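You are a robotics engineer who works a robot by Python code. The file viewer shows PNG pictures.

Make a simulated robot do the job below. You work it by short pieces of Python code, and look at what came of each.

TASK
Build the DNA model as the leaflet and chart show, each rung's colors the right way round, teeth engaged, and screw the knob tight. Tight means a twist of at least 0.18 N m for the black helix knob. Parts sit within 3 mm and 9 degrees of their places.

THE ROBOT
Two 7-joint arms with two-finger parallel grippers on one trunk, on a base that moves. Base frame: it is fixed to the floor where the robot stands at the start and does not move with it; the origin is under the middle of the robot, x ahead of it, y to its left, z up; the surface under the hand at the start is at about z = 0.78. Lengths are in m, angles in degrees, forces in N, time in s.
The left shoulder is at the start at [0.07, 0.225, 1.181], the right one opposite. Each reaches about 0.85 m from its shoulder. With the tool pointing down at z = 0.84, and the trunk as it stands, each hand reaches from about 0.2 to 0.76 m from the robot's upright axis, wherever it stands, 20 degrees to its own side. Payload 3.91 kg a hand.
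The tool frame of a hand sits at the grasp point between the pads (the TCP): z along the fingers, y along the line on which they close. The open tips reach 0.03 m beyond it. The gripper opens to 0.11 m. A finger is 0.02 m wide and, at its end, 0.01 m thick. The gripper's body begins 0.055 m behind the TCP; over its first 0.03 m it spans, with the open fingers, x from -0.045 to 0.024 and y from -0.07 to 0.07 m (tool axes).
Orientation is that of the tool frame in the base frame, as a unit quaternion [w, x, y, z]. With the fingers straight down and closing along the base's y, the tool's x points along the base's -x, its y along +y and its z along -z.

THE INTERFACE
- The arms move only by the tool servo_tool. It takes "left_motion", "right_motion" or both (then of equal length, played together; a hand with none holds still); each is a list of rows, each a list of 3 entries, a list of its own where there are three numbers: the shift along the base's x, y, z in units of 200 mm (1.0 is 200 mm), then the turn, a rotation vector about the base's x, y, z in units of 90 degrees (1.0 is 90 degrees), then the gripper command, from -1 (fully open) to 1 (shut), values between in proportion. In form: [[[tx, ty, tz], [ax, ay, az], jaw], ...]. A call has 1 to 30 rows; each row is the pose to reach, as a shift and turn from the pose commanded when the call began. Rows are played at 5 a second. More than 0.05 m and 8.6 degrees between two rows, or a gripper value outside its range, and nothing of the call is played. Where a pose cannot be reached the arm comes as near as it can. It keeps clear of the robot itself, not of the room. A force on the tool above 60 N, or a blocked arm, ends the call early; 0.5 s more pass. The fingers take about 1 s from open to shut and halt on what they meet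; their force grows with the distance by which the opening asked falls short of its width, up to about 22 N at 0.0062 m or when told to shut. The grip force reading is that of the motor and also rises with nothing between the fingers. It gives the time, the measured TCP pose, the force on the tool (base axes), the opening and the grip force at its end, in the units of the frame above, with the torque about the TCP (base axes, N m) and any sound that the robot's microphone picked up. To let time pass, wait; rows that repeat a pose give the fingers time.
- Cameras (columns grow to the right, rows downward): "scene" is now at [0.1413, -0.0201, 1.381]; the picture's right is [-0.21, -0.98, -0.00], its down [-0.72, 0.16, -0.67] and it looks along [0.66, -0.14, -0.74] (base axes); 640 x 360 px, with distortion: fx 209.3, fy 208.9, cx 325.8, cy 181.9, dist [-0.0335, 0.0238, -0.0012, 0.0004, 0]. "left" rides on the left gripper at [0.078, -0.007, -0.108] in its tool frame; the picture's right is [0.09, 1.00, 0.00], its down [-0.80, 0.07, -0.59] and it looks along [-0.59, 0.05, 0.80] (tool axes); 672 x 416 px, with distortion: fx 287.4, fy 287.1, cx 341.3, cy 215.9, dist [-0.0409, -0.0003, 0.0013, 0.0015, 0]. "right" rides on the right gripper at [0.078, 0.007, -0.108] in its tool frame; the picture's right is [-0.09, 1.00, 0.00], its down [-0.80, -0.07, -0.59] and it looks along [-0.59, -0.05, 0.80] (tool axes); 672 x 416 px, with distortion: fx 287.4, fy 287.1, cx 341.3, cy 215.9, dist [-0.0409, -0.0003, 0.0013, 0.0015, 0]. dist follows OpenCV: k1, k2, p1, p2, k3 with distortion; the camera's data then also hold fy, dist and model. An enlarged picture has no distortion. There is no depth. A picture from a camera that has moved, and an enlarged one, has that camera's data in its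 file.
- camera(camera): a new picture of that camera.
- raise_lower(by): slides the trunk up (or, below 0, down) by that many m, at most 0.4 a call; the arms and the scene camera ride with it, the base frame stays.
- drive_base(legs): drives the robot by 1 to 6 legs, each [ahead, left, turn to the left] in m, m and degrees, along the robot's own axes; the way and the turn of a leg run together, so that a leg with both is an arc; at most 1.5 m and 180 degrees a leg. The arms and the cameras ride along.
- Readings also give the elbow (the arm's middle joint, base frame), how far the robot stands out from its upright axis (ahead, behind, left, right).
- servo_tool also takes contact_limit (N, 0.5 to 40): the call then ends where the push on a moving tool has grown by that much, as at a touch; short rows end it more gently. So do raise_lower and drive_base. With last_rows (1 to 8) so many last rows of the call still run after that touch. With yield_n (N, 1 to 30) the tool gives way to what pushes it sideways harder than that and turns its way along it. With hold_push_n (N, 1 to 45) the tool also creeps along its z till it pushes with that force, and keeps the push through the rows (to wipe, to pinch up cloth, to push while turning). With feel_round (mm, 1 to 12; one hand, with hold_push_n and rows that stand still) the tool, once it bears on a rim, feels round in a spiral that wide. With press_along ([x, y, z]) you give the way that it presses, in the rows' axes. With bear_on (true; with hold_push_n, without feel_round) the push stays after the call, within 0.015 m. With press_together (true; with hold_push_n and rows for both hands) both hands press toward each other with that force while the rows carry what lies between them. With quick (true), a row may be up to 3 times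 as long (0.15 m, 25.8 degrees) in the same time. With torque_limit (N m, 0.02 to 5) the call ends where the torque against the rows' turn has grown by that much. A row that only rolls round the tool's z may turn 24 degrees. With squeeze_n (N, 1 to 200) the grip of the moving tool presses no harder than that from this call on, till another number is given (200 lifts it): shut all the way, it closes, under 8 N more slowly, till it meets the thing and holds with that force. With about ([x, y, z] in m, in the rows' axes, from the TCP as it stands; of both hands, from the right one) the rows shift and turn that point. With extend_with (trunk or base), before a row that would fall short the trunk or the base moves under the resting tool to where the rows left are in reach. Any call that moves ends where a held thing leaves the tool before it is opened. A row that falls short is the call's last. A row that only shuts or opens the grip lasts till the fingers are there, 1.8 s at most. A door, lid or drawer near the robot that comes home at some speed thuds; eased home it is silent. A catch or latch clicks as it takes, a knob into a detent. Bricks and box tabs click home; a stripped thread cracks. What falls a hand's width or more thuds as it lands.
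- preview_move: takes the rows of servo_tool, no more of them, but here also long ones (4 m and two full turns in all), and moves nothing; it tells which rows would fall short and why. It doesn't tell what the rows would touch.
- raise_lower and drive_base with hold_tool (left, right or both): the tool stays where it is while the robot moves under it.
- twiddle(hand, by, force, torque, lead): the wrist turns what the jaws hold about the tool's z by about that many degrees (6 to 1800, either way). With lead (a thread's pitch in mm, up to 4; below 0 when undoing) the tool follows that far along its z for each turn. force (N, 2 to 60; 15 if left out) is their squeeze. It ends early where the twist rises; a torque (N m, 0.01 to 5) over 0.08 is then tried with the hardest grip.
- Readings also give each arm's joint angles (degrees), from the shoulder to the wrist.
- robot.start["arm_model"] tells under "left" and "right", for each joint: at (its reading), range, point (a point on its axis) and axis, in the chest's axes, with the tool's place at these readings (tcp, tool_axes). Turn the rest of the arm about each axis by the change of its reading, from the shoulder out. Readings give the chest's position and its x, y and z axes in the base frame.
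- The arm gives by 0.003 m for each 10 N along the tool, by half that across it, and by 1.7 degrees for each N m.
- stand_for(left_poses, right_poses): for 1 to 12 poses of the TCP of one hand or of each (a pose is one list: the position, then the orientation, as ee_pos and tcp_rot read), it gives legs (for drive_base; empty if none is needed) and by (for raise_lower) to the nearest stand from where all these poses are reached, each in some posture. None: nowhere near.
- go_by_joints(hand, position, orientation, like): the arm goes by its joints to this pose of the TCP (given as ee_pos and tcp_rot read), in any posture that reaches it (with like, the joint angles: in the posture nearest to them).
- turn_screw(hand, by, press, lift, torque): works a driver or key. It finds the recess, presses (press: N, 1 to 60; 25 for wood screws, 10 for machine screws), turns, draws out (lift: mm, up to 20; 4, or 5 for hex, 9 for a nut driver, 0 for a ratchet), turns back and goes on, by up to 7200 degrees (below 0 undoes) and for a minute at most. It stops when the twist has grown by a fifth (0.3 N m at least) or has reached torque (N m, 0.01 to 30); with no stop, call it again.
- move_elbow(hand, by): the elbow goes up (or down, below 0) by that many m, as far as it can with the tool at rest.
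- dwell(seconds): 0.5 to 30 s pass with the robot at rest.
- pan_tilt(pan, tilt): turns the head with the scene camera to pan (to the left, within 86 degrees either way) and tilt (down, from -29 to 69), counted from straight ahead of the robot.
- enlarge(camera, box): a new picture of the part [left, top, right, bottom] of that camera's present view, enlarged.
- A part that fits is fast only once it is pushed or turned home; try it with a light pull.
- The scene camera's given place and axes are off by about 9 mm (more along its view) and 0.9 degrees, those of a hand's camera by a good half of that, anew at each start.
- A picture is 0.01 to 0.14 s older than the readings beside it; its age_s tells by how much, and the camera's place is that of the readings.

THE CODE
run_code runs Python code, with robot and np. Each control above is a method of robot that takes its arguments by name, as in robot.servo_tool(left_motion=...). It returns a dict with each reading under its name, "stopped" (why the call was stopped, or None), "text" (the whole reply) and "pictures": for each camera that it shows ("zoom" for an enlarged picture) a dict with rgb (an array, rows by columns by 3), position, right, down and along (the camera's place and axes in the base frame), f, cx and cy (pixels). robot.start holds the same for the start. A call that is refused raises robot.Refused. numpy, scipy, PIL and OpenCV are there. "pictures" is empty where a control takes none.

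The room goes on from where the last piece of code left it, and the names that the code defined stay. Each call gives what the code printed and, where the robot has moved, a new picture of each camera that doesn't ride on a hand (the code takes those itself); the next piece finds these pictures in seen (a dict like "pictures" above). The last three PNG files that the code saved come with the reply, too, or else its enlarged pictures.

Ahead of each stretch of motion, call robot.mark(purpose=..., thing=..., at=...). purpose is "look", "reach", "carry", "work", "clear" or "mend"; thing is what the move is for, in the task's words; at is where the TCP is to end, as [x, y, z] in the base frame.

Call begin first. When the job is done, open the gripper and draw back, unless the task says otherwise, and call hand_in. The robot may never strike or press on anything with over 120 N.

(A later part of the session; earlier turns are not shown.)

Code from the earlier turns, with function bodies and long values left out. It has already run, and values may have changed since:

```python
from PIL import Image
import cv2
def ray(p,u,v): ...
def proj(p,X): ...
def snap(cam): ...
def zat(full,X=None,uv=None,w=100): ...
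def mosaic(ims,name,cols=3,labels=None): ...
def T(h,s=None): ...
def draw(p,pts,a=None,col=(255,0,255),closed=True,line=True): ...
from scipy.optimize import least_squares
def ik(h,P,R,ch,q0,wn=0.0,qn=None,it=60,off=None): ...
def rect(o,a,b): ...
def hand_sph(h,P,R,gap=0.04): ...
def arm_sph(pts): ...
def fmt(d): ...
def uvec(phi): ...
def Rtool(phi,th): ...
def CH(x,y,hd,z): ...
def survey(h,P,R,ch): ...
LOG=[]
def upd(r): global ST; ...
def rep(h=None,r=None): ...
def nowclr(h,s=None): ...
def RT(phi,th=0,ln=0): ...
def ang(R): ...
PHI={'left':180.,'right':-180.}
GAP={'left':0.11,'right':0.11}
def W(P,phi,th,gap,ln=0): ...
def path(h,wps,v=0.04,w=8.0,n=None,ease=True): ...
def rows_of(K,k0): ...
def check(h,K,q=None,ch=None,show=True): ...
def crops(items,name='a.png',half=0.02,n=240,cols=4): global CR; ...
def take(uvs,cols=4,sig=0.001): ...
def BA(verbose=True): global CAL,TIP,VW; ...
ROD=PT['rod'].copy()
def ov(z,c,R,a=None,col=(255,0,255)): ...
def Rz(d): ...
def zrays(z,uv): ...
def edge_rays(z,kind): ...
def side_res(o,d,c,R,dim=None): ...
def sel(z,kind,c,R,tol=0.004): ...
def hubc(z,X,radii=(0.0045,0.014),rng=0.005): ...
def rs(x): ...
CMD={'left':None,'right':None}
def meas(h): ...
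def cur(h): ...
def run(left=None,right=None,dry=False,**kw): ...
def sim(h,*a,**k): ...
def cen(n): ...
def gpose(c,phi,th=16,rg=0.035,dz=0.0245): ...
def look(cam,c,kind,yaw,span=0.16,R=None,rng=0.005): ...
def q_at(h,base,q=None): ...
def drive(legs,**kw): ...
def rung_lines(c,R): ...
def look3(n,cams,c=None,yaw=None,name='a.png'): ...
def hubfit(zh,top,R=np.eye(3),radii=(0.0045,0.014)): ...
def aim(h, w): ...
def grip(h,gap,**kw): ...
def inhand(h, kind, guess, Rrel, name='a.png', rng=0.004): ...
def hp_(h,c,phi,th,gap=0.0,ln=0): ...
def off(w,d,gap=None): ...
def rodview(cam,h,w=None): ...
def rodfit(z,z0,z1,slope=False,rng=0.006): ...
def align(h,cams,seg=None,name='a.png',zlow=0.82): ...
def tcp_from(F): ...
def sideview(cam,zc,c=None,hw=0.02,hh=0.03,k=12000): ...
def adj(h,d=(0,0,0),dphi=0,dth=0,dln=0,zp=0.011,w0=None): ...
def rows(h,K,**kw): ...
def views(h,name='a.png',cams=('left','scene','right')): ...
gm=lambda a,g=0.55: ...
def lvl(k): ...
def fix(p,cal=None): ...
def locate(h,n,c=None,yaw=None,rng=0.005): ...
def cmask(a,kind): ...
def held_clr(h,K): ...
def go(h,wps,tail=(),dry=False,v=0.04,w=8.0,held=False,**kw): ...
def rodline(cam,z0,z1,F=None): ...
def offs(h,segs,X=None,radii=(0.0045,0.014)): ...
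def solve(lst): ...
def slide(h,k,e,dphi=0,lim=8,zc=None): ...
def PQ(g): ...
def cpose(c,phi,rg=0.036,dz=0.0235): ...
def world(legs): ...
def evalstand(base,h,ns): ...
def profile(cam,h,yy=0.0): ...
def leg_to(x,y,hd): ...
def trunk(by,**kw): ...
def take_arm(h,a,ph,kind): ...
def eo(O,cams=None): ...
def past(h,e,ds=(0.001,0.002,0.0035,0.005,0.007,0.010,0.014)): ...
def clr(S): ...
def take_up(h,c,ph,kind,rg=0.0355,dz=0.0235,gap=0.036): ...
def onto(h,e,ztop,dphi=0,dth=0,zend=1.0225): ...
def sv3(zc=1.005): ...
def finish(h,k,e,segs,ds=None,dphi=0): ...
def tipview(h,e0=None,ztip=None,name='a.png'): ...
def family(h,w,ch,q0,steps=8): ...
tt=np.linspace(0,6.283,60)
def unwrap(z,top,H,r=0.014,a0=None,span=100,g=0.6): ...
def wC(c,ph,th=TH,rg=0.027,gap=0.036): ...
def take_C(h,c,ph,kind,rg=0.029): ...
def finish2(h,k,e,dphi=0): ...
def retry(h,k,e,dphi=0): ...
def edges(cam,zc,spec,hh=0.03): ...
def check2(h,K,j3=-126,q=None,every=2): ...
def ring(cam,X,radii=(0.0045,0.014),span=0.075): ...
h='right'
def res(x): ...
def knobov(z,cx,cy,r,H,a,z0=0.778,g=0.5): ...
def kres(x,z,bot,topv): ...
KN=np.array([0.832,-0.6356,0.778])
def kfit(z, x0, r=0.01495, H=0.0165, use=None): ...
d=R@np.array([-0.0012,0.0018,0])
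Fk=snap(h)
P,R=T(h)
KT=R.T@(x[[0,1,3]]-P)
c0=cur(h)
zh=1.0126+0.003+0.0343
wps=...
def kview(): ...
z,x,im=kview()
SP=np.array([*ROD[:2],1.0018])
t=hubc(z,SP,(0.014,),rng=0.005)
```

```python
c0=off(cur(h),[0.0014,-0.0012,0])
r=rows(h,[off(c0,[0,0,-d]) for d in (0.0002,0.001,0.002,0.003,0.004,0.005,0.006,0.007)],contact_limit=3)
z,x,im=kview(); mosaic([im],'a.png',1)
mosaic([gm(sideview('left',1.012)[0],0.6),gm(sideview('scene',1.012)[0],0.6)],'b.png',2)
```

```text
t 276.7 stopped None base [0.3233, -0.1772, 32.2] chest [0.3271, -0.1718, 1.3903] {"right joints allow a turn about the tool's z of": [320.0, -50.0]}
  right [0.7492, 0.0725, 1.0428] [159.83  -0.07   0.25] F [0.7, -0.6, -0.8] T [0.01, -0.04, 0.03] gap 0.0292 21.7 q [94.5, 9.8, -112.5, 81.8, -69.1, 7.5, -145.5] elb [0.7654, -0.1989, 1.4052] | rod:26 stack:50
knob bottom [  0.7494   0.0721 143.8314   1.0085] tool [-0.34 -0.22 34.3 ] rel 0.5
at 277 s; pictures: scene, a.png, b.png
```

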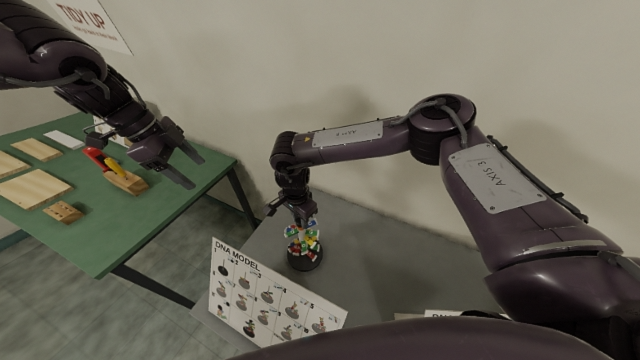

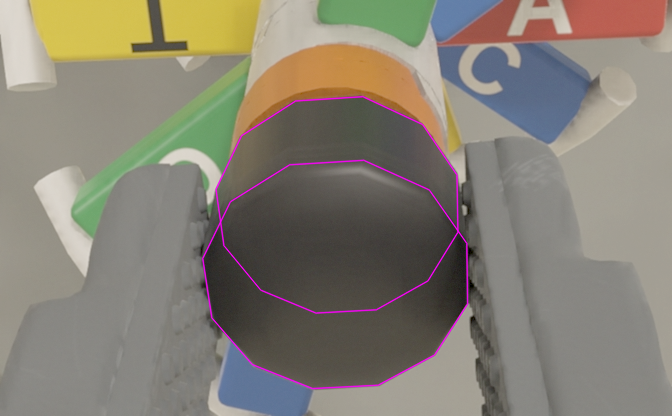

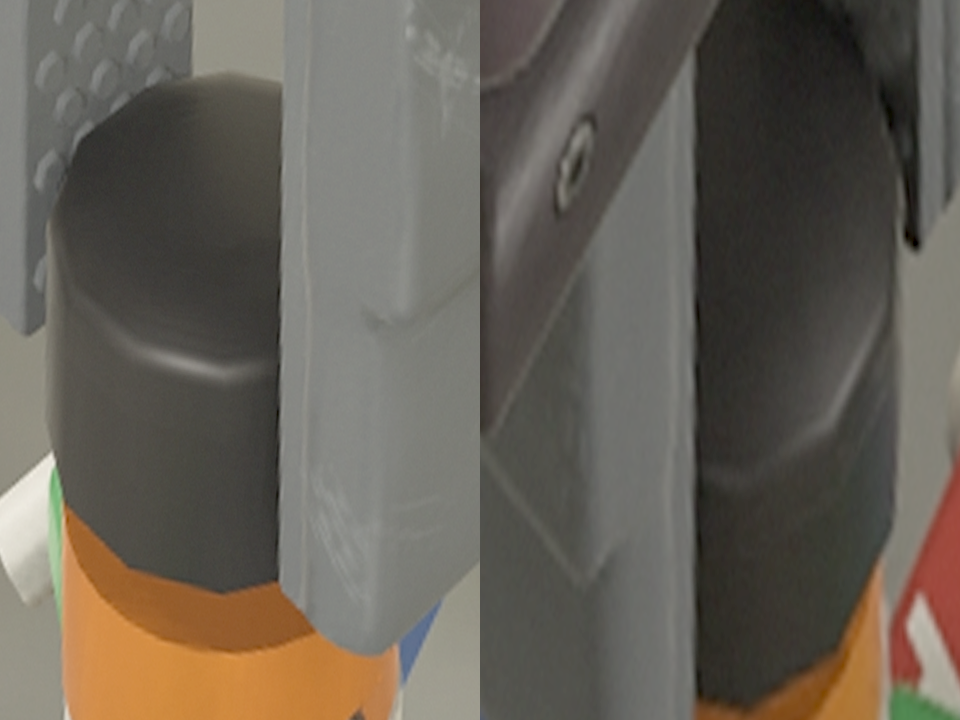

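```python
c0=cur(h)
r=rows(h,[off(c0,[0,0,-d]) for d in (0.001,0.002,0.003,0.004,0.005,0.006,0.007)],contact_limit=3)
print(r['text'][:300])
z,x,im=kview(); mosaic([im],'a.png',1)
mosaic([gm(sideview('left',1.012)[0],0.6),gm(sideview('scene',1.005)[0],0.6)],'b.png',2)
```

```text
t 278.4 stopped stopped in row 6 (right hand): the force on the tool changed by as much as was asked; the commanded pose now lies on the row's line, as far along as the tool got base [0.3233, -0.1772, 32.2] chest [0.3285, -0.1718, 1.3909] {"right joints allow a turn about the tool's z of": [320.0, -50.0], 'stopped in row 6 (right hand)': "the force on the tool changed by as much as was asked; the commanded pose now lies on the row's line, as far along as the tool got"}
  right [0.75, 0.0718, 1.0395] [159.83   0.04   0.23] F [1.4, 2.4, -0.4] T [0.07, 0.03, -0.01] gap 0.0292 22.5 q [94.3, 10.1, -112.6, 82.1, -68.8, 7.0, -145.3] elb [0.7693, -0.2015, 1.4062] | rod:23 stack:46
time: 278.4
left_ee_pos: [0.6642, 0.3025, 1.2583]
left_tcp_rot: [0.143, 0.507, 0.846, -0.086]
left_ft_force: [-0.6, -0.3, 0.3]
left_torque: [-0.02, -0.02, 0.01]
left_finger_gap: 0.0762
left_gripper_force: 0.1
left_joint angles: [128.3, 42.4, -126.3, 86.9, -68.8, 42.6, 41.9]
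left_elbow: [0.3249, 0.31
knob bottom [  0.7501   0.0714 143.8312   1.0052] tool [-0.21 -0.2  34.3 ] rel 0.5
at 278 s; pictures: scene, a.png, b.png
```

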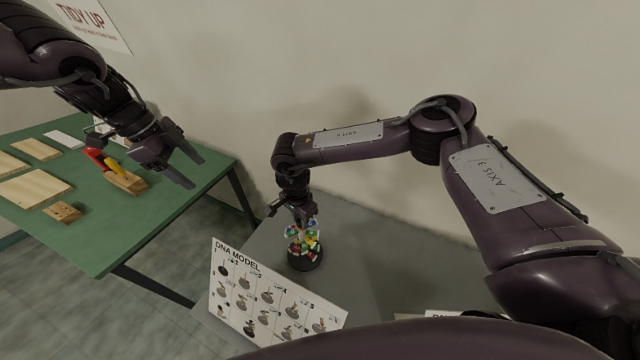

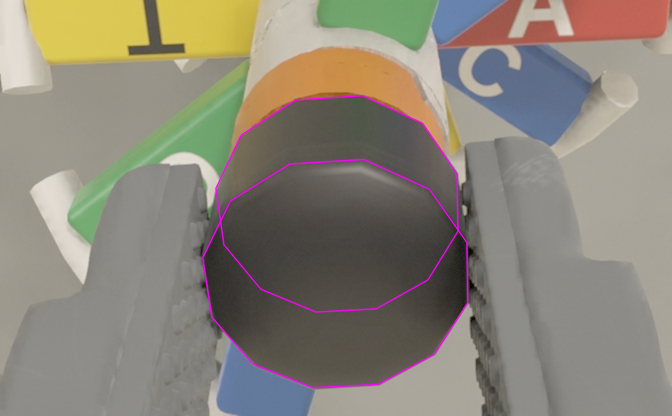

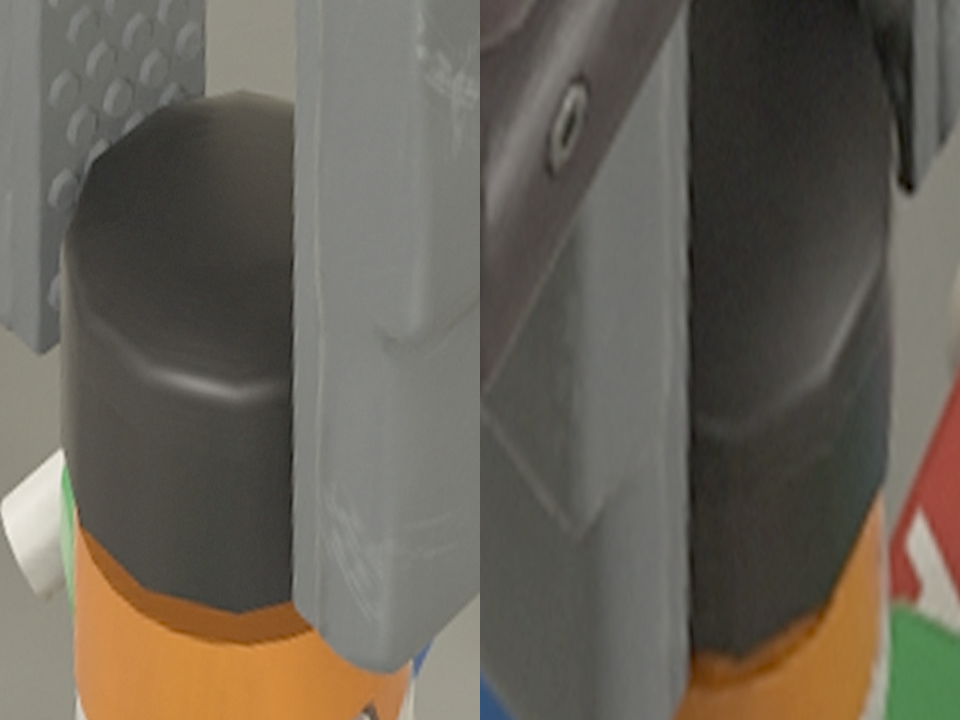

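```python
def standview():
    F=snap('scene'); return fix(zat(F,uv=(303,243),w=110))
SV0=standview()
P,R=T(h); ax=R[:,2]
def rollrows(angs,d=(0,0,0),jaw=1.0):
    ax=T(h)[1][:,2]
    return [[[float(v) for v in np.array(d)*min(1,(i+1)/2)/0.2],[float(v) for v in ax*a/90],jaw] for i,a in enumerate(angs)]
angs=[5,13]+list(np.arange(28,290,20))+[300]
RW=rollrows(angs,(0.0001,0.00035,0)); t=robot.preview_move(right_motion=RW)['text']; print(t)
if 'every row' in t:
    robot.mark(purpose='work',thing='black helix knob',at=[0.7487,0.0712,1.036])
    r=upd(robot.servo_tool(right_motion=RW,hold_push_n=3,torque_limit=0.15)); CMD[h]=None; PHI[h]=15-r['right_joint angles'][6]; rep(h)
    z,x,im=kview(); mosaic([im,SV0['rgb'],standview()['rgb']],'a.png',2)
    mosaic([gm(sideview('left',1.012)[0],0.6),gm(sideview('scene',1.005)[0],0.6)],'b.png',2)
```

```text
every row is in reach
t 282.2 stopped None base [0.3233, -0.1772, 32.2] chest [0.3282, -0.1721, 1.391] {"right joints allow a turn about the tool's z of": [20.0, -350.0]}
  right [0.7495, 0.0715, 1.0382] [-140.01   -0.32   -0.12] F [0.2, 2.5, 1.9] T [0.08, -0.07, 0.02] gap 0.0292 22.1 q [78.4, 12.8, -89.6, 76.8, -85.0, -10.4, 145.3] elb [0.7717, -0.2156, 1.3316] | rod:22 stack:42
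knob bottom [   0.7498    0.0715 -155.0145    1.0039] tool [-0.39 -0.26 34.3 ] rel 1.5
at 282 s; pictures: scene, a.png, b.png
```

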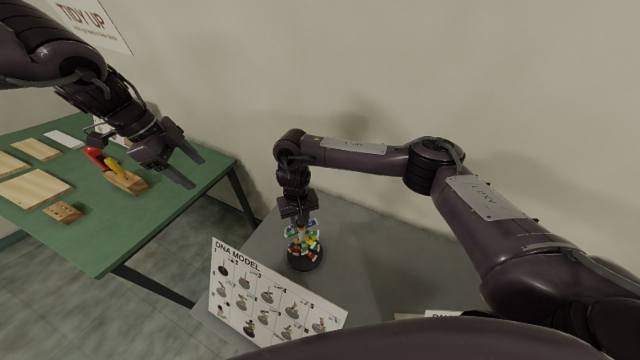

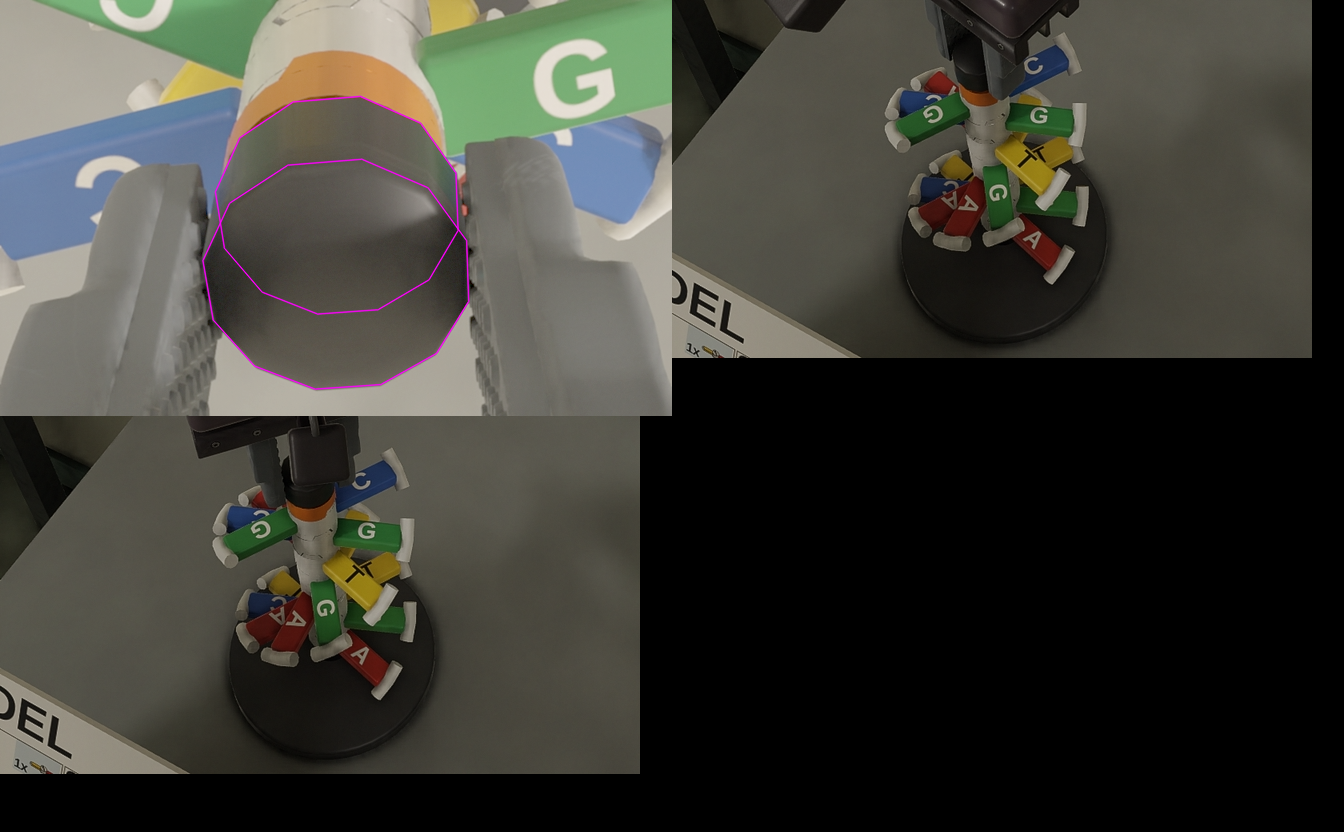

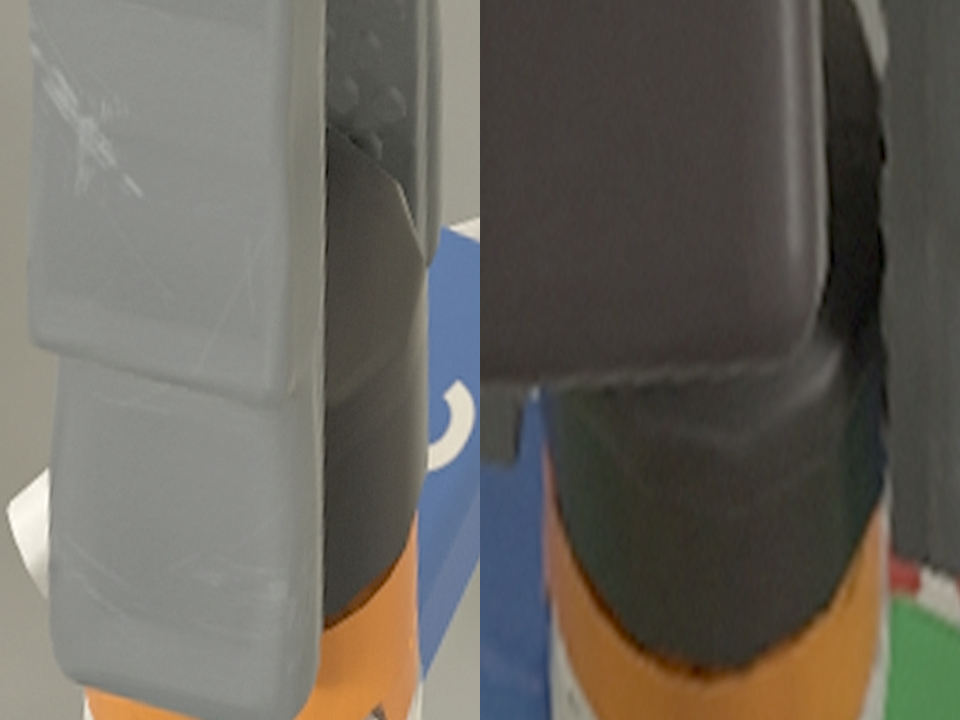

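```python
r=upd(robot.twiddle(hand='right',by=900,force=10,torque=0.08,lead=1.25)); CMD[h]=None; PHI[h]=10-r['right_joint angles'][6]; GAP[h]=r['right_finger_gap']; rep(h); print(r['text'][-700:])
F=snap(h); P,R=T(h); z=fix(zat(F,uv=proj(fix(F),P+R@KT)[0],w=150))
mosaic([gm(z['rgb'],0.6),SV0['rgb'],standview()['rgb']],'a.png',2)
mosaic([gm(sideview('left',1.005)[0],0.6),gm(sideview('scene',1.005)[0],0.6)],'b.png',2)
```

```text
t 327.5 stopped the twist at the wrist rose to the torque asked for base [0.3233, -0.1772, 32.2] chest [0.3264, -0.1715, 1.3891] {'left_mean force': [0.0, 0.1, 0.13], 'right_mean force': [-0.36, 0.71, -0.45], 'fingers rolled': 749.0, 'strokes': 7}
  right [0.749, 0.0719, 1.037] [41.33  0.71 -0.59] F [0.1, 0.8, 0.3] T [0.0, -0.02, -0.03] gap 0.0458 0.1 q [90.8, 10.2, -107.6, 79.9, -73.6, 3.9, -29.3] elb [0.7719, -0.2043, 1.3885] | rod:27 stack:41
 1.037]
right_tcp_rot: [0.007, 0.936, 0.353, -0.004]
right_ft_force: [0.1, 0.8, 0.3]
right_mean force: [-0.36, 0.71, -0.45]
right_torque: [0.0, -0.02, -0.03]
right_finger_gap: 0.0458
right_gripper_force: 0.1
right_joint angles: [90.8, 10.2, -107.6, 79.9, -73.6, 3.9, -29.3]
right_elbow: [0.7719, -0.2043, 1.3885]
trunk travel left (down, up): [-0.884, 0.056]
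robot x, y, heading: [0.3233, -0.1772, 32.2]
stands out: [0.603, 0.265, 0.497, 0.33]
chest position: [0.3264, -0.1715, 1.3891]
chest axes: [[0.8487, 0.5289, -0.0047], [-0.5289, 0.8487, -0.0011], [0.0034, 0.0035, 1.0]]
head pan, tilt: [-12.3, 47.5]
fingers rolled: 749.0
strokes: 7
stopped: the twist at the wrist rose to the torque asked for
at 327 s; pictures: scene, a.png, b.png
```

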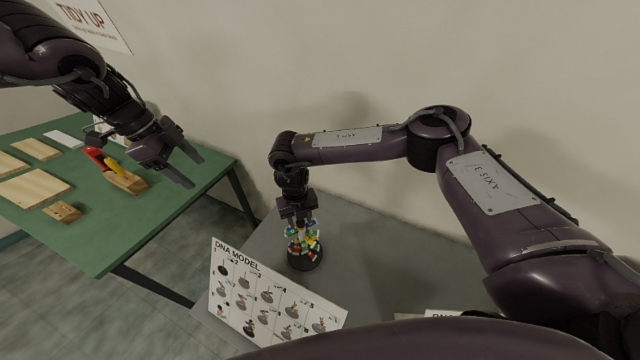

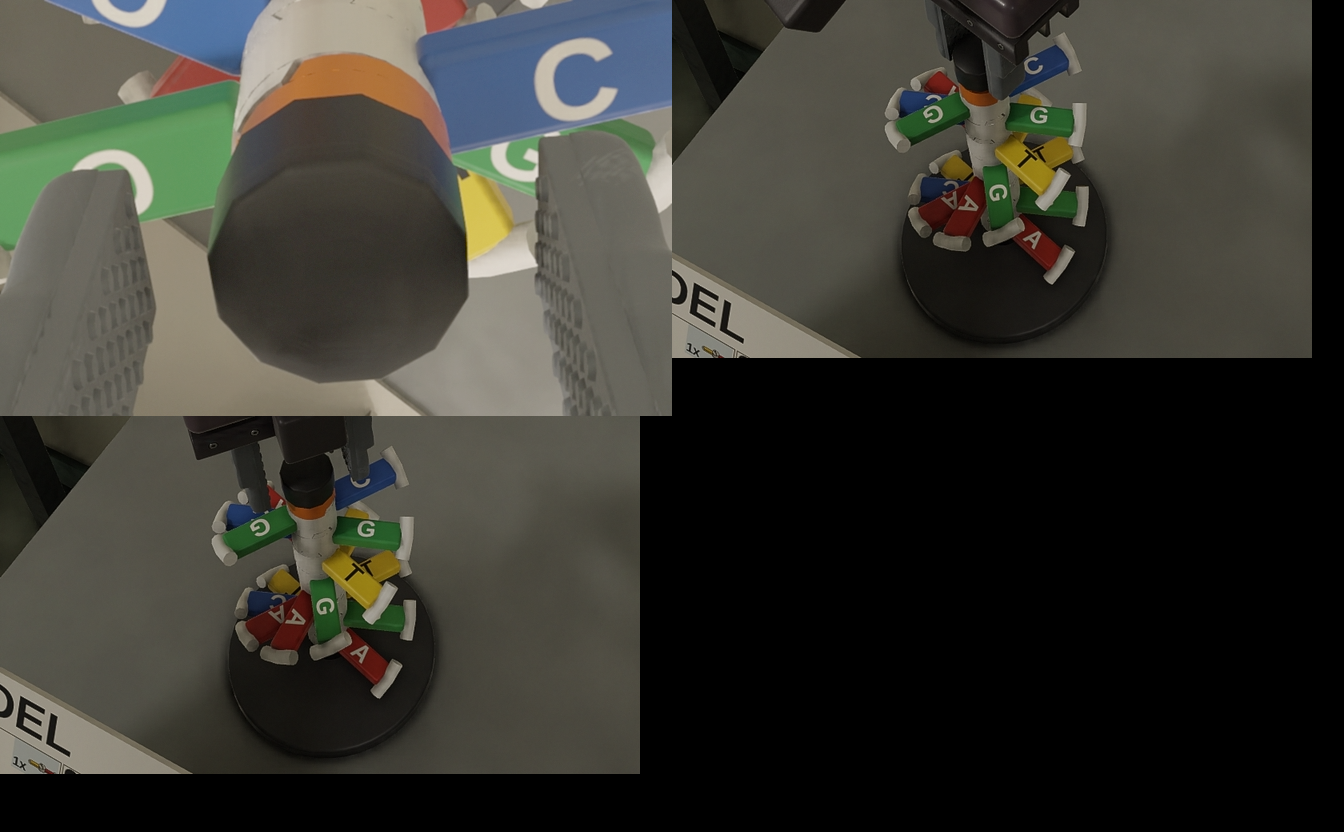

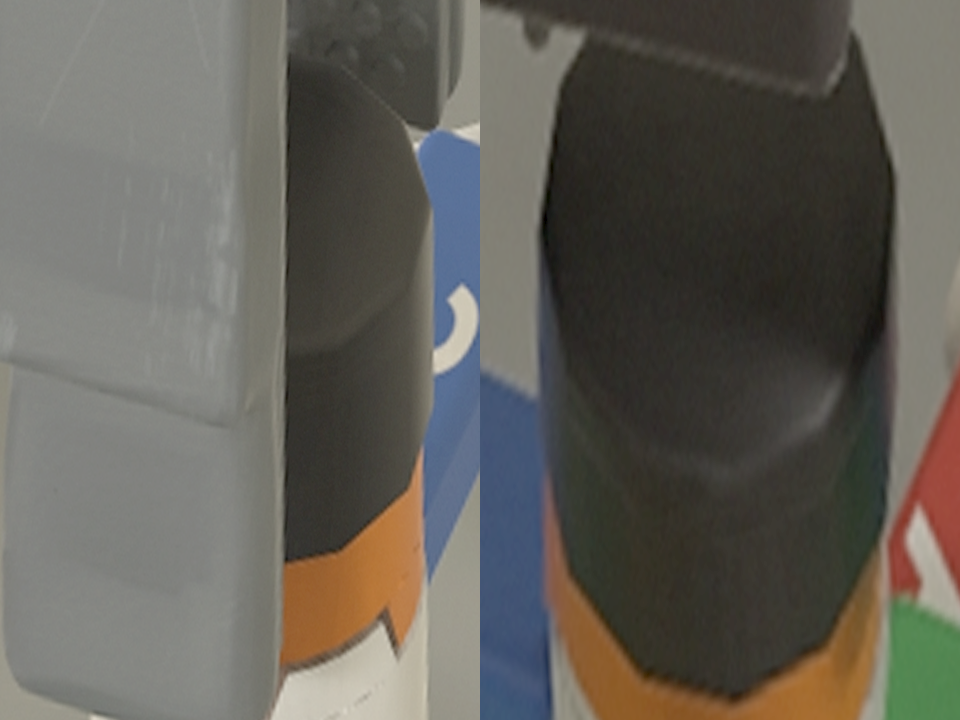

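```python
GAP[h]=0.046; PHI[h]=41.3
KT=np.array([0,0,0.0355]); z,x0k,im=kview()
y0=look('scene',lvl(6),'AT',68)['yaw']
grip(h,0.0,squeeze_n=200)
angs=[0,0,0]+list(np.arange(1,17)*1.5)
r=upd(robot.servo_tool(right_motion=rollrows(angs),hold_push_n=10,torque_limit=0.24)); CMD[h]=None; rep(h); print(r['text'][-300:])
z,x,im=kview(); y1=look('scene',lvl(6),'AT',68)['yaw']
mosaic([im,SV0['rgb'],standview()['rgb']],'a.png',2)
```

```text
knob bottom [ 0.7485  0.0712 26.3303  1.0015] tool [-0.37 -0.15 35.5 ] rel 1.5
scene centre [0.7471 0.0687 0.9328] yaw 67.86 armdz -0.74 res 0.24 70
t 328.4 stopped None base [0.3233, -0.1772, 32.2] chest [0.3274, -0.17, 1.3895] {'left_mean force': [-0.26, -0.03, 0.29], 'right_mean force': [0.91, -0.46, 0.13], "right joints allow a turn about the tool's z of": [200.0, -160.0]}
  right [0.7494, 0.0721, 1.0367] [41.33  0.6  -0.63] F [2.5, 1.2, -0.8] T [-0.11, -0.07, -0.01] gap 0.0286 22.2 q [90.8, 10.2, -107.6, 79.9, -73.6, 3.8, -29.2] elb [0.7719, -0.2043, 1.3885] | rod:21 stack:41
t 334.9 stopped None base [0.3233, -0.1772, 32.2] chest [0.3254, -0.1727, 1.3895] {"right joints allow a turn about the tool's z of": [180.0, -190.0]}
  right [0.7488, 0.0706, 1.0357] [17.83 -0.01 -0.7 ] F [1.4, -2.3, 7.9] T [-0.01, -0.03, 0.24] gap 0.0287 22.0 q [87.9, 10.8, -103.8, 78.8, -76.2, 0.5, -7.5] elb [0.773, -0.2056, 1.3728] | rod:20 stack:41
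90.0]
trunk travel left (down, up): [-0.884, 0.056]
robot x, y, heading: [0.3233, -0.1772, 32.2]
stands out: [0.603, 0.265, 0.496, 0.333]
chest position: [0.3254, -0.1727, 1.3895]
chest axes: [[0.8487, 0.5289, -0.0042], [-0.5289, 0.8487, -0.0006], [0.0032, 0.0027, 1.0]]
head pan, tilt: [-12.3, 47.5]
knob bottom [0.7469 0.0699 8.832  1.0002] tool [-1.98 -0.37 35.5 ] rel 7.5
scene centre [0.7527 0.0663 0.9328] yaw 64.55 armdz 0.32 res 0.49 18
at 335 s; pictures: scene, a.png
```

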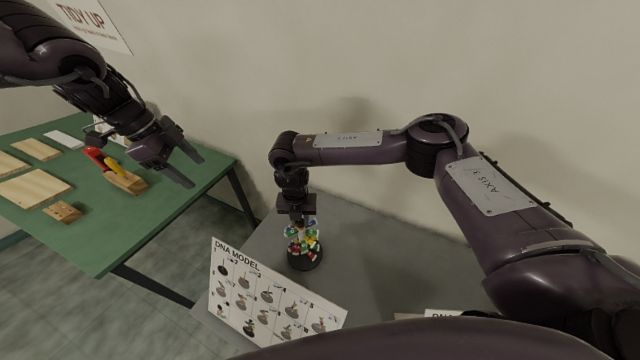

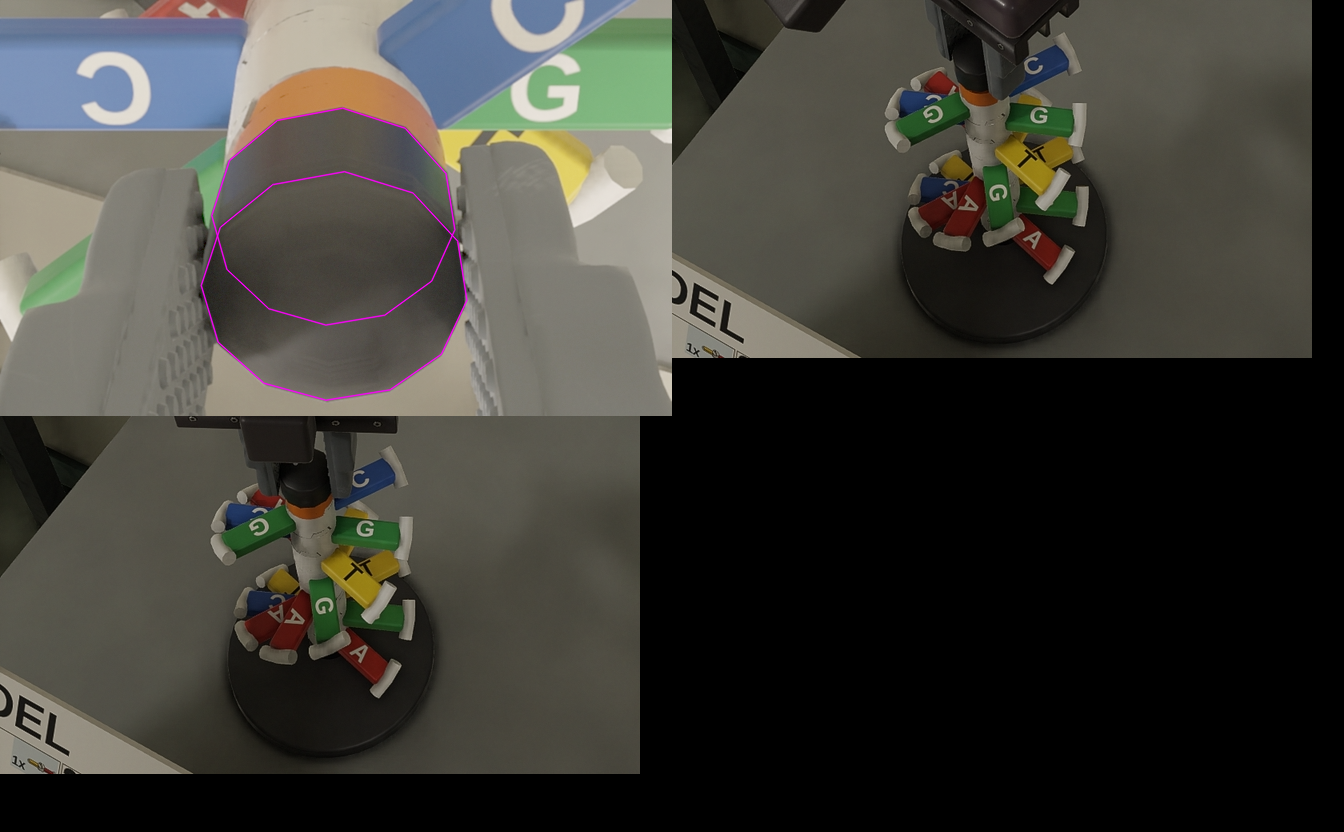

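```python
Tz=[]
for i in range(4):
    r=upd(robot.dwell(seconds=0.5)); print(r['right_torque'],r.get('right_mean force'),[k for k in r if 'sound' in k or 'heard' in k]); Tz.append(r['right_torque'][2])
print(np.mean(Tz))
fr=[s['right_torque'][2] for s in LOG[-40:-8]]; print('baseline',np.mean(fr),np.std(fr))
```

```text
[0.02, 0.0, 0.18] [2.75, -1.88, 7.73] []
[-0.1, -0.01, 0.18] [3.02, -1.83, 7.64] []
[-0.06, -0.03, 0.15] [2.78, -2.05, 7.73] []
[-0.09, -0.06, 0.18] [2.68, -1.71, 7.95] []
0.1725
baseline 0.0071875 0.023615987037386345
at 337 s; pictures: scene
```

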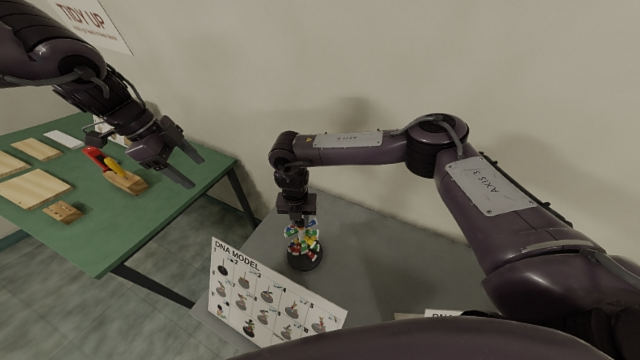

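```python
angs=list(np.arange(1,15)*1.5)
r=upd(robot.servo_tool(right_motion=rollrows(angs,(0.0002,-0.00015,0)),hold_push_n=8,torque_limit=0.12)); CMD[h]=None; rep(h); print(r['text'][-300:])
z,x,im=kview()
mosaic([im,SV0['rgb'],standview()['rgb']],'a.png',2)
```

```text
t 340.9 stopped None base [0.3233, -0.1772, 32.2] chest [0.3249, -0.173, 1.3895] {"right joints allow a turn about the tool's z of": [160.0, -210.0]}
  right [0.7496, 0.0702, 1.0334] [-3.32  0.21 -0.69] F [0.7, -3.4, 8.3] T [-0.03, 0.02, 0.16] gap 0.0286 21.9 q [85.3, 11.1, -100.6, 77.5, -78.4, -1.9, 11.9] elb [0.7726, -0.206, 1.3618] | rod:18 stack:40
210.0]
trunk travel left (down, up): [-0.884, 0.056]
robot x, y, heading: [0.3233, -0.1772, 32.2]
stands out: [0.603, 0.265, 0.496, 0.333]
chest position: [0.3249, -0.173, 1.3895]
chest axes: [[0.8487, 0.5288, -0.0038], [-0.5288, 0.8487, -0.0006], [0.0029, 0.0025, 1.0]]
head pan, tilt: [-12.3, 47.5]
knob bottom [  0.7464   0.0701 -21.821    0.9979] tool [-3.01 -0.14 35.51] rel -2.0
at 341 s; pictures: scene, a.png
```

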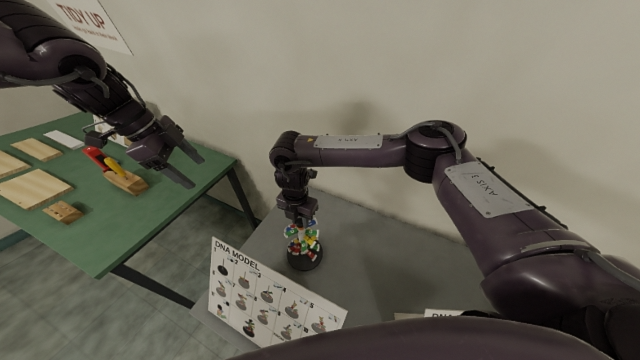

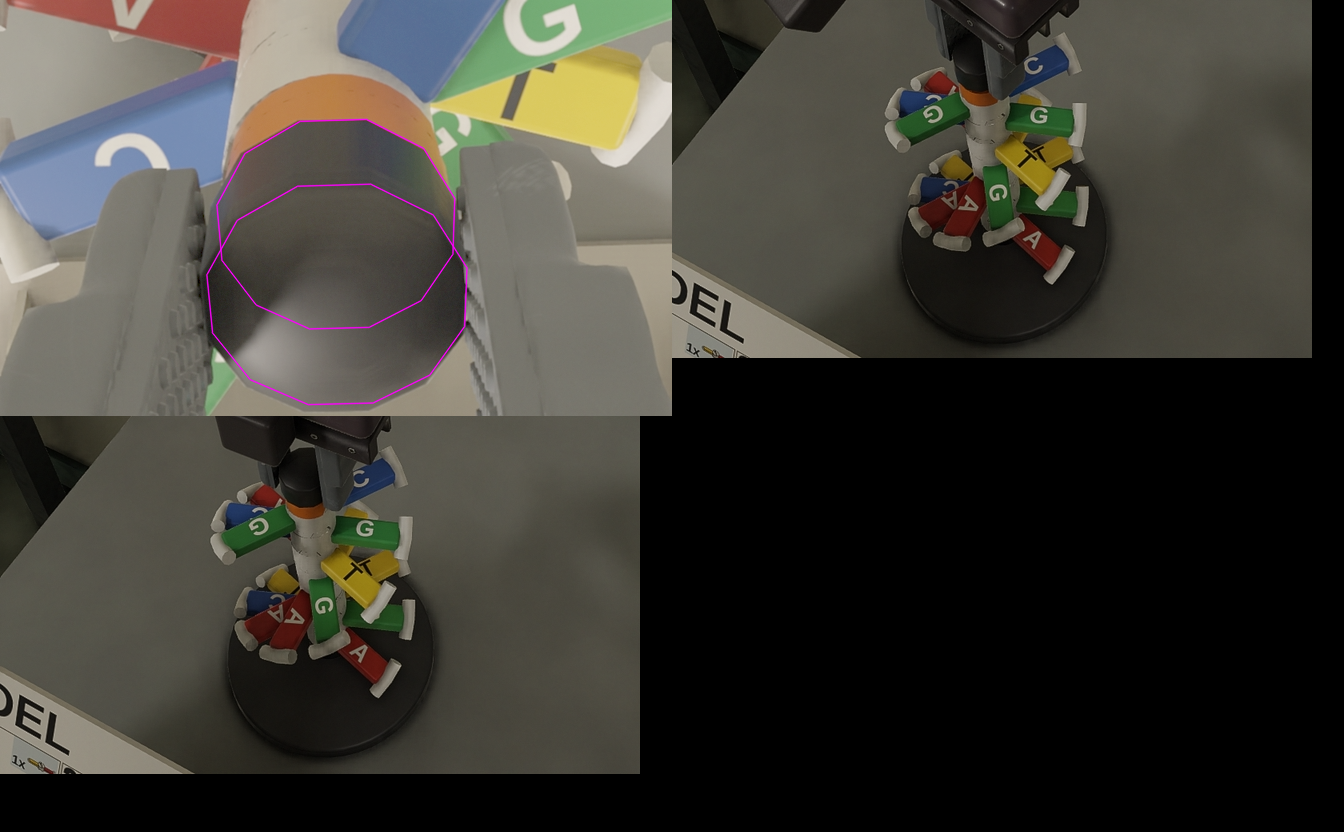

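```python
r=upd(robot.servo_tool(right_motion=rollrows([-0.15,-0.3],(0.0001,-0.0004,0.0024)))); CMD[h]=None; rep(h)
KT=np.array([0,0,0.0325]); z,xa,im0=kview()
if abs(r['right_ft_force'][2])<3:
    angs=list(np.arange(1,15)*1.5)
    r=upd(robot.servo_tool(right_motion=rollrows(angs),torque_limit=0.24)); CMD[h]=None; rep(h); print(r['text'][-300:])
    z,x,im=kview()
    mosaic([im0,im,SV0['rgb'],standview()['rgb']],'a.png',2)
```

```text
t 341.5 stopped None base [0.3233, -0.1772, 32.2] chest [0.3273, -0.1711, 1.391] {"right joints allow a turn about the tool's z of": [160.0, -210.0]}
  right [0.7496, 0.0702, 1.0334] [-3.43  0.32 -0.7 ] F [0.6, -1.7, 3.0] T [-0.1, 0.03, 0.06] gap 0.0286 22.2 q [87.1, 10.8, -103.4, 78.2, -76.4, 0.1, 13.2] elb [0.7726, -0.2063, 1.371] | rod:18 stack:40
knob bottom [  0.7478   0.0703 -21.4348   1.0009] tool [-1.65 -0.34 32.51] rel -1.5
at 342 s; pictures: scene, 1241_zoom.png
```

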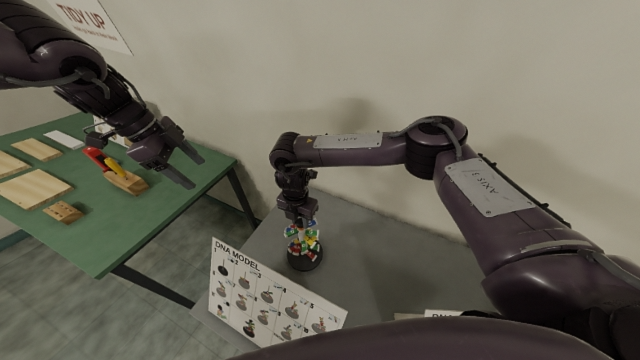

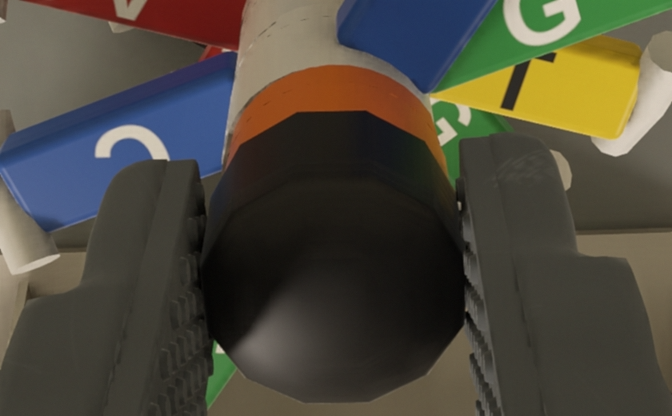

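```python
angs=list(np.arange(1,15)*1.5)
r=upd(robot.servo_tool(right_motion=rollrows(angs,(-0.0003,-0.0001,0.0008)),torque_limit=0.22)); CMD[h]=None; rep(h); print(r['text'][-300:])
z,x,im=kview()
mosaic([im0,im,SV0['rgb'],standview()['rgb']],'a.png',2)
```

```text
t 346.2 stopped stopped in row 12 (right hand): the torque grew by the amount asked; the commanded pose is now the measured one base [0.3232, -0.1772, 32.2] chest [0.3253, -0.1708, 1.3854] {"right joints allow a turn about the tool's z of": [140.0, -220.0], 'stopped in row 12 (right hand)': 'the torque grew by the amount asked; the commanded pose is now the measured one'}
  right [0.7493, 0.07, 1.0333] [-19.    -0.13  -0.79] F [-1.3, 2.3, -0.2] T [0.0, -0.02, -0.05] gap 0.0282 21.6 q [93.6, 9.6, -111.6, 81.1, -70.4, 6.6, 32.8] elb [0.7686, -0.1988, 1.3944] | rod:17 stack:40
0.603, 0.265, 0.497, 0.328]
chest position: [0.3253, -0.1708, 1.3854]
chest axes: [[0.8487, 0.5289, -0.005], [-0.5289, 0.8487, -0.0016], [0.0034, 0.004, 1.0]]
head pan, tilt: [-12.3, 47.5]
stopped in row 12 (right hand): the torque grew by the amount asked; the commanded pose is now the measured one
knob bottom [  0.7478   0.0706 -27.5009   1.0008] tool [-1.71 -0.53 32.49] rel 8.0
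at 346 s; pictures: scene, a.png
```

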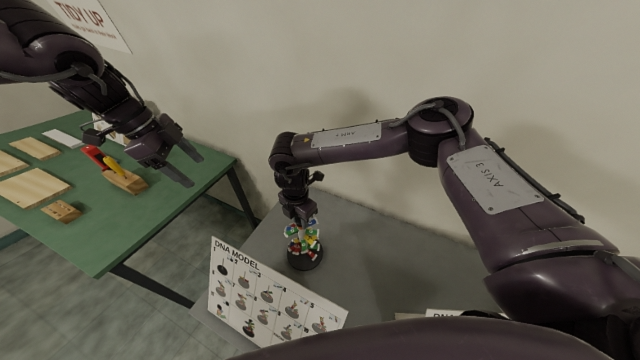

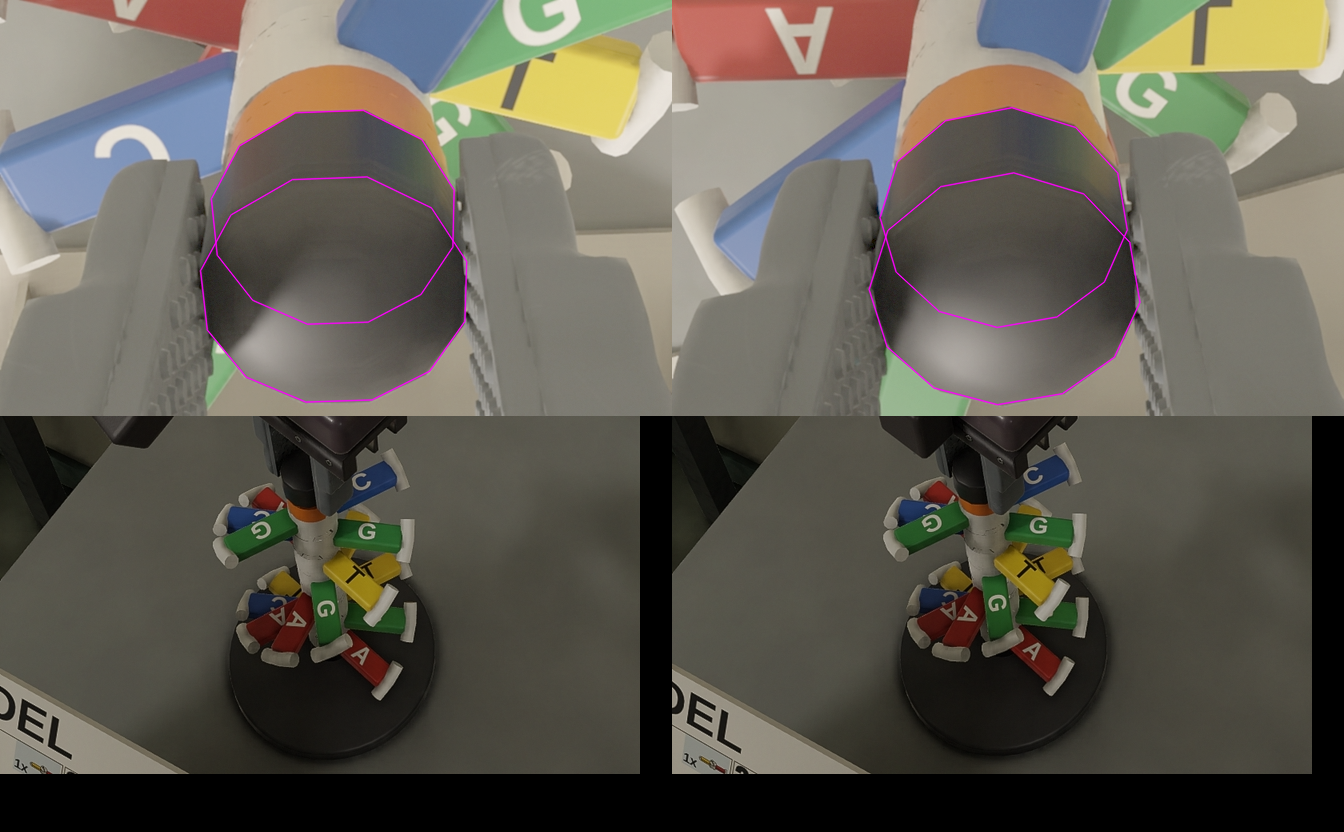

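```python
mosaic([gm(sideview('left',1.0,hw=0.03)[0],0.6),gm(sideview('scene',1.0,hw=0.03)[0],0.6)],'b.png',2)
P,R=T(h); F=snap(h); z=fix(zat(F,uv=proj(fix(F),P+R@np.array([0,0,0.026]))[0],w=150)); Image.fromarray(cv2.resize(gm(z['rgb'],0.5),None,fx=2,fy=2,interpolation=cv2.INTER_CUBIC)).save('a.png'); Zk6=z
```

```text
at 346 s; pictures: b.png, a.png
```

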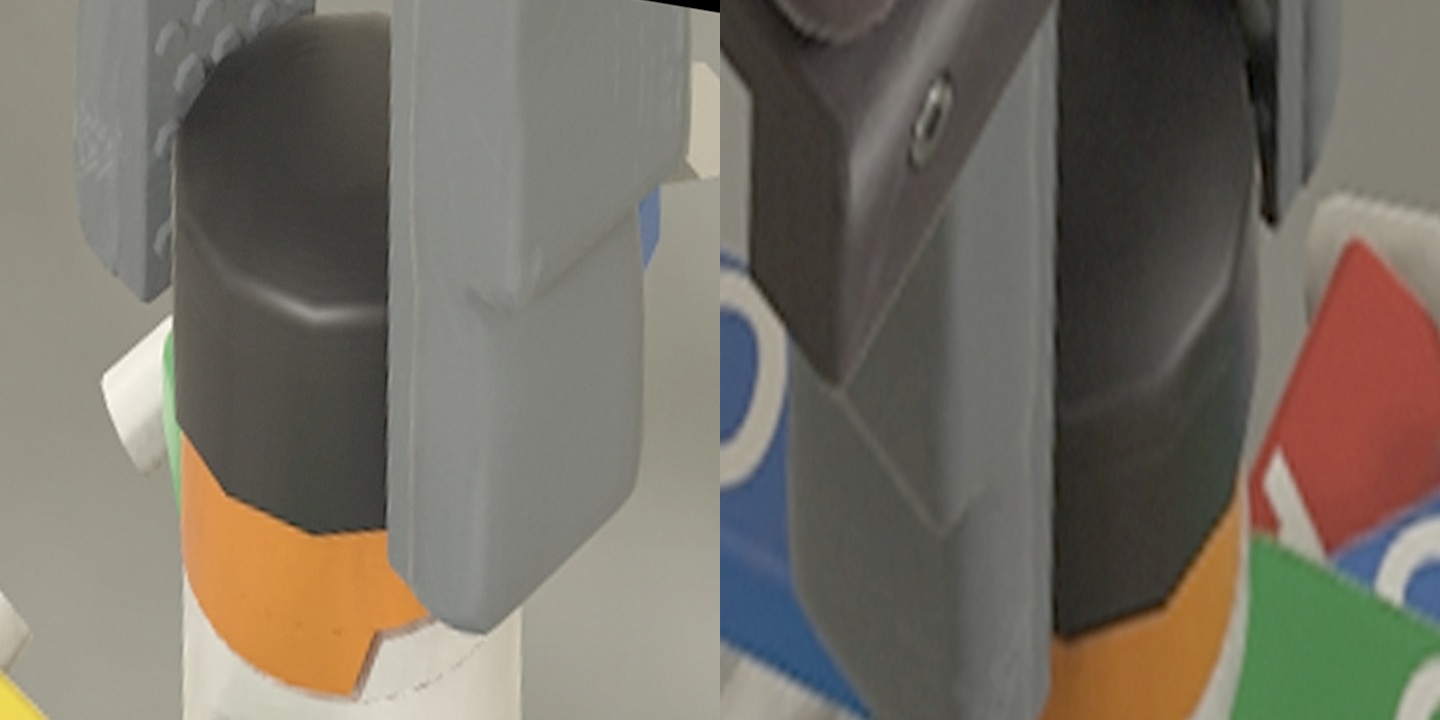

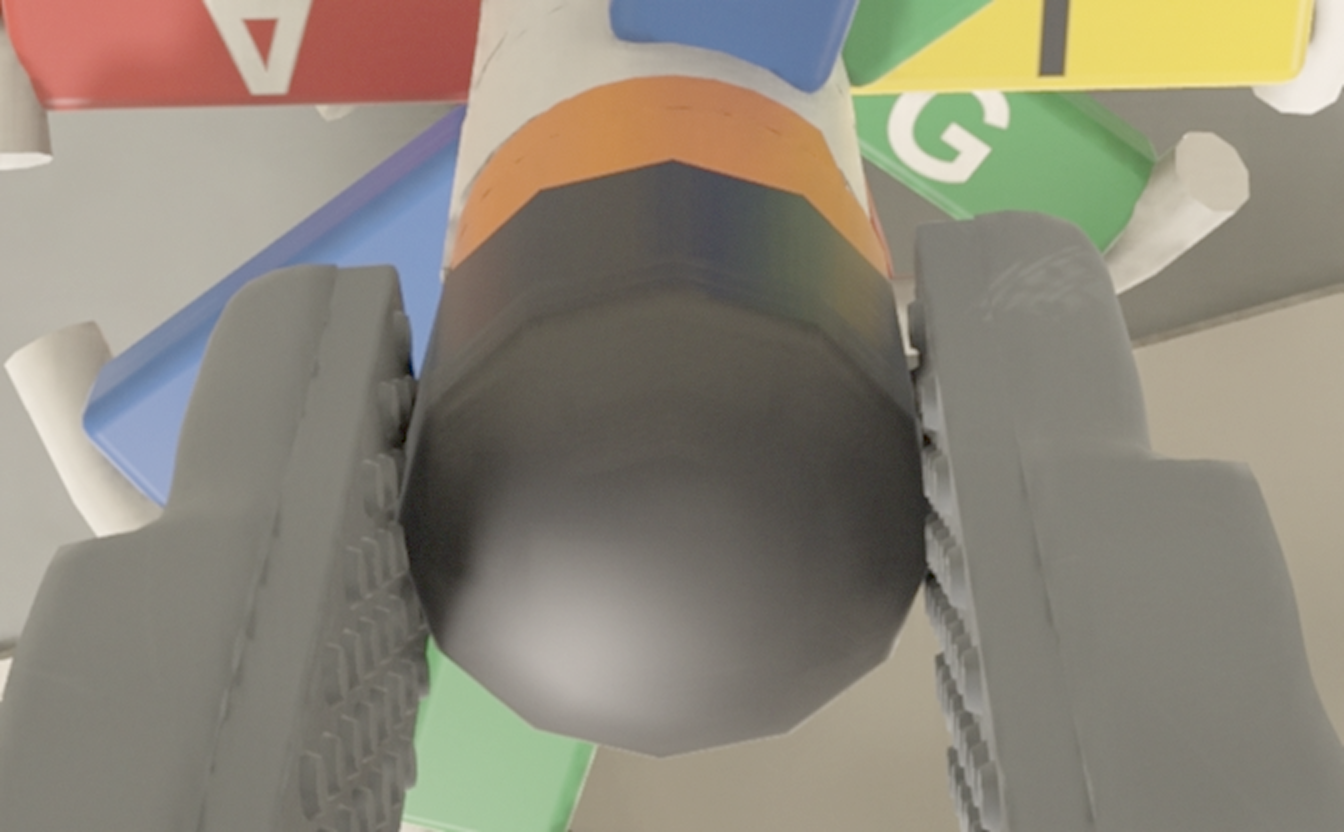

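```python
z=Zk6
bot=(np.array([[449,271],[540,190],[672,159],[802,194],[891,279]])-0.5)/2
topv=(np.array([[888,655],[789,732],[661,757],[533,726],[437,644]])-0.5)/2
P,R=T(h)
for r_,H_ in ((0.015,0.016),(0.01495,0.0165),(0.0149,0.017)):
    s=least_squares(lambda x:kres([x[0],x[1],r_,H_,x[2],x[3]],z,bot,topv),[0.7478,0.0706,-27.5,1.001],x_scale=[1e-3,1e-3,3,1e-3]); print(r_,H_,s.x,(R.T@(s.x[[0,1,3]]-P)*1e3).round(2),np.abs(s.fun).mean().round(2))
# fingertip inner corners
for uv,yy in (((392,266),-1),((920,226),1)):
    o,d=ray(z,uv[0]/2,uv[1]/2); o=R.T@(o-P); d=R.T@d
    for xx in (0.007,0.008,0.009,0.010): print(yy,((o+d*(xx-o[0])/d[0])*1e3).round(1))
```

```text
0.015 0.016 [  0.7483   0.0703 -25.6383   1.002 ] [-1.12 -0.36 31.33] 1.03
0.01495 0.0165 [  0.7481   0.0704 -25.6514   1.0013] [-1.35 -0.39 32.01] 0.77
0.0149 0.017 [  0.7479   0.0705 -25.6645   1.0006] [-1.58 -0.41 32.7 ] 0.63
-1 [  7.  -15.9  34.6]
-1 [  8.  -15.6  32.5]
-1 [  9.  -15.2  30.4]
-1 [ 10.  -14.9  28.3]
1 [ 7.  15.3 34.4]
1 [ 8.  15.2 32.3]
1 [ 9.  15.1 30.2]
1 [10.  15.  28.1]
at 346 s; pictures: none, as the robot has not moved
```

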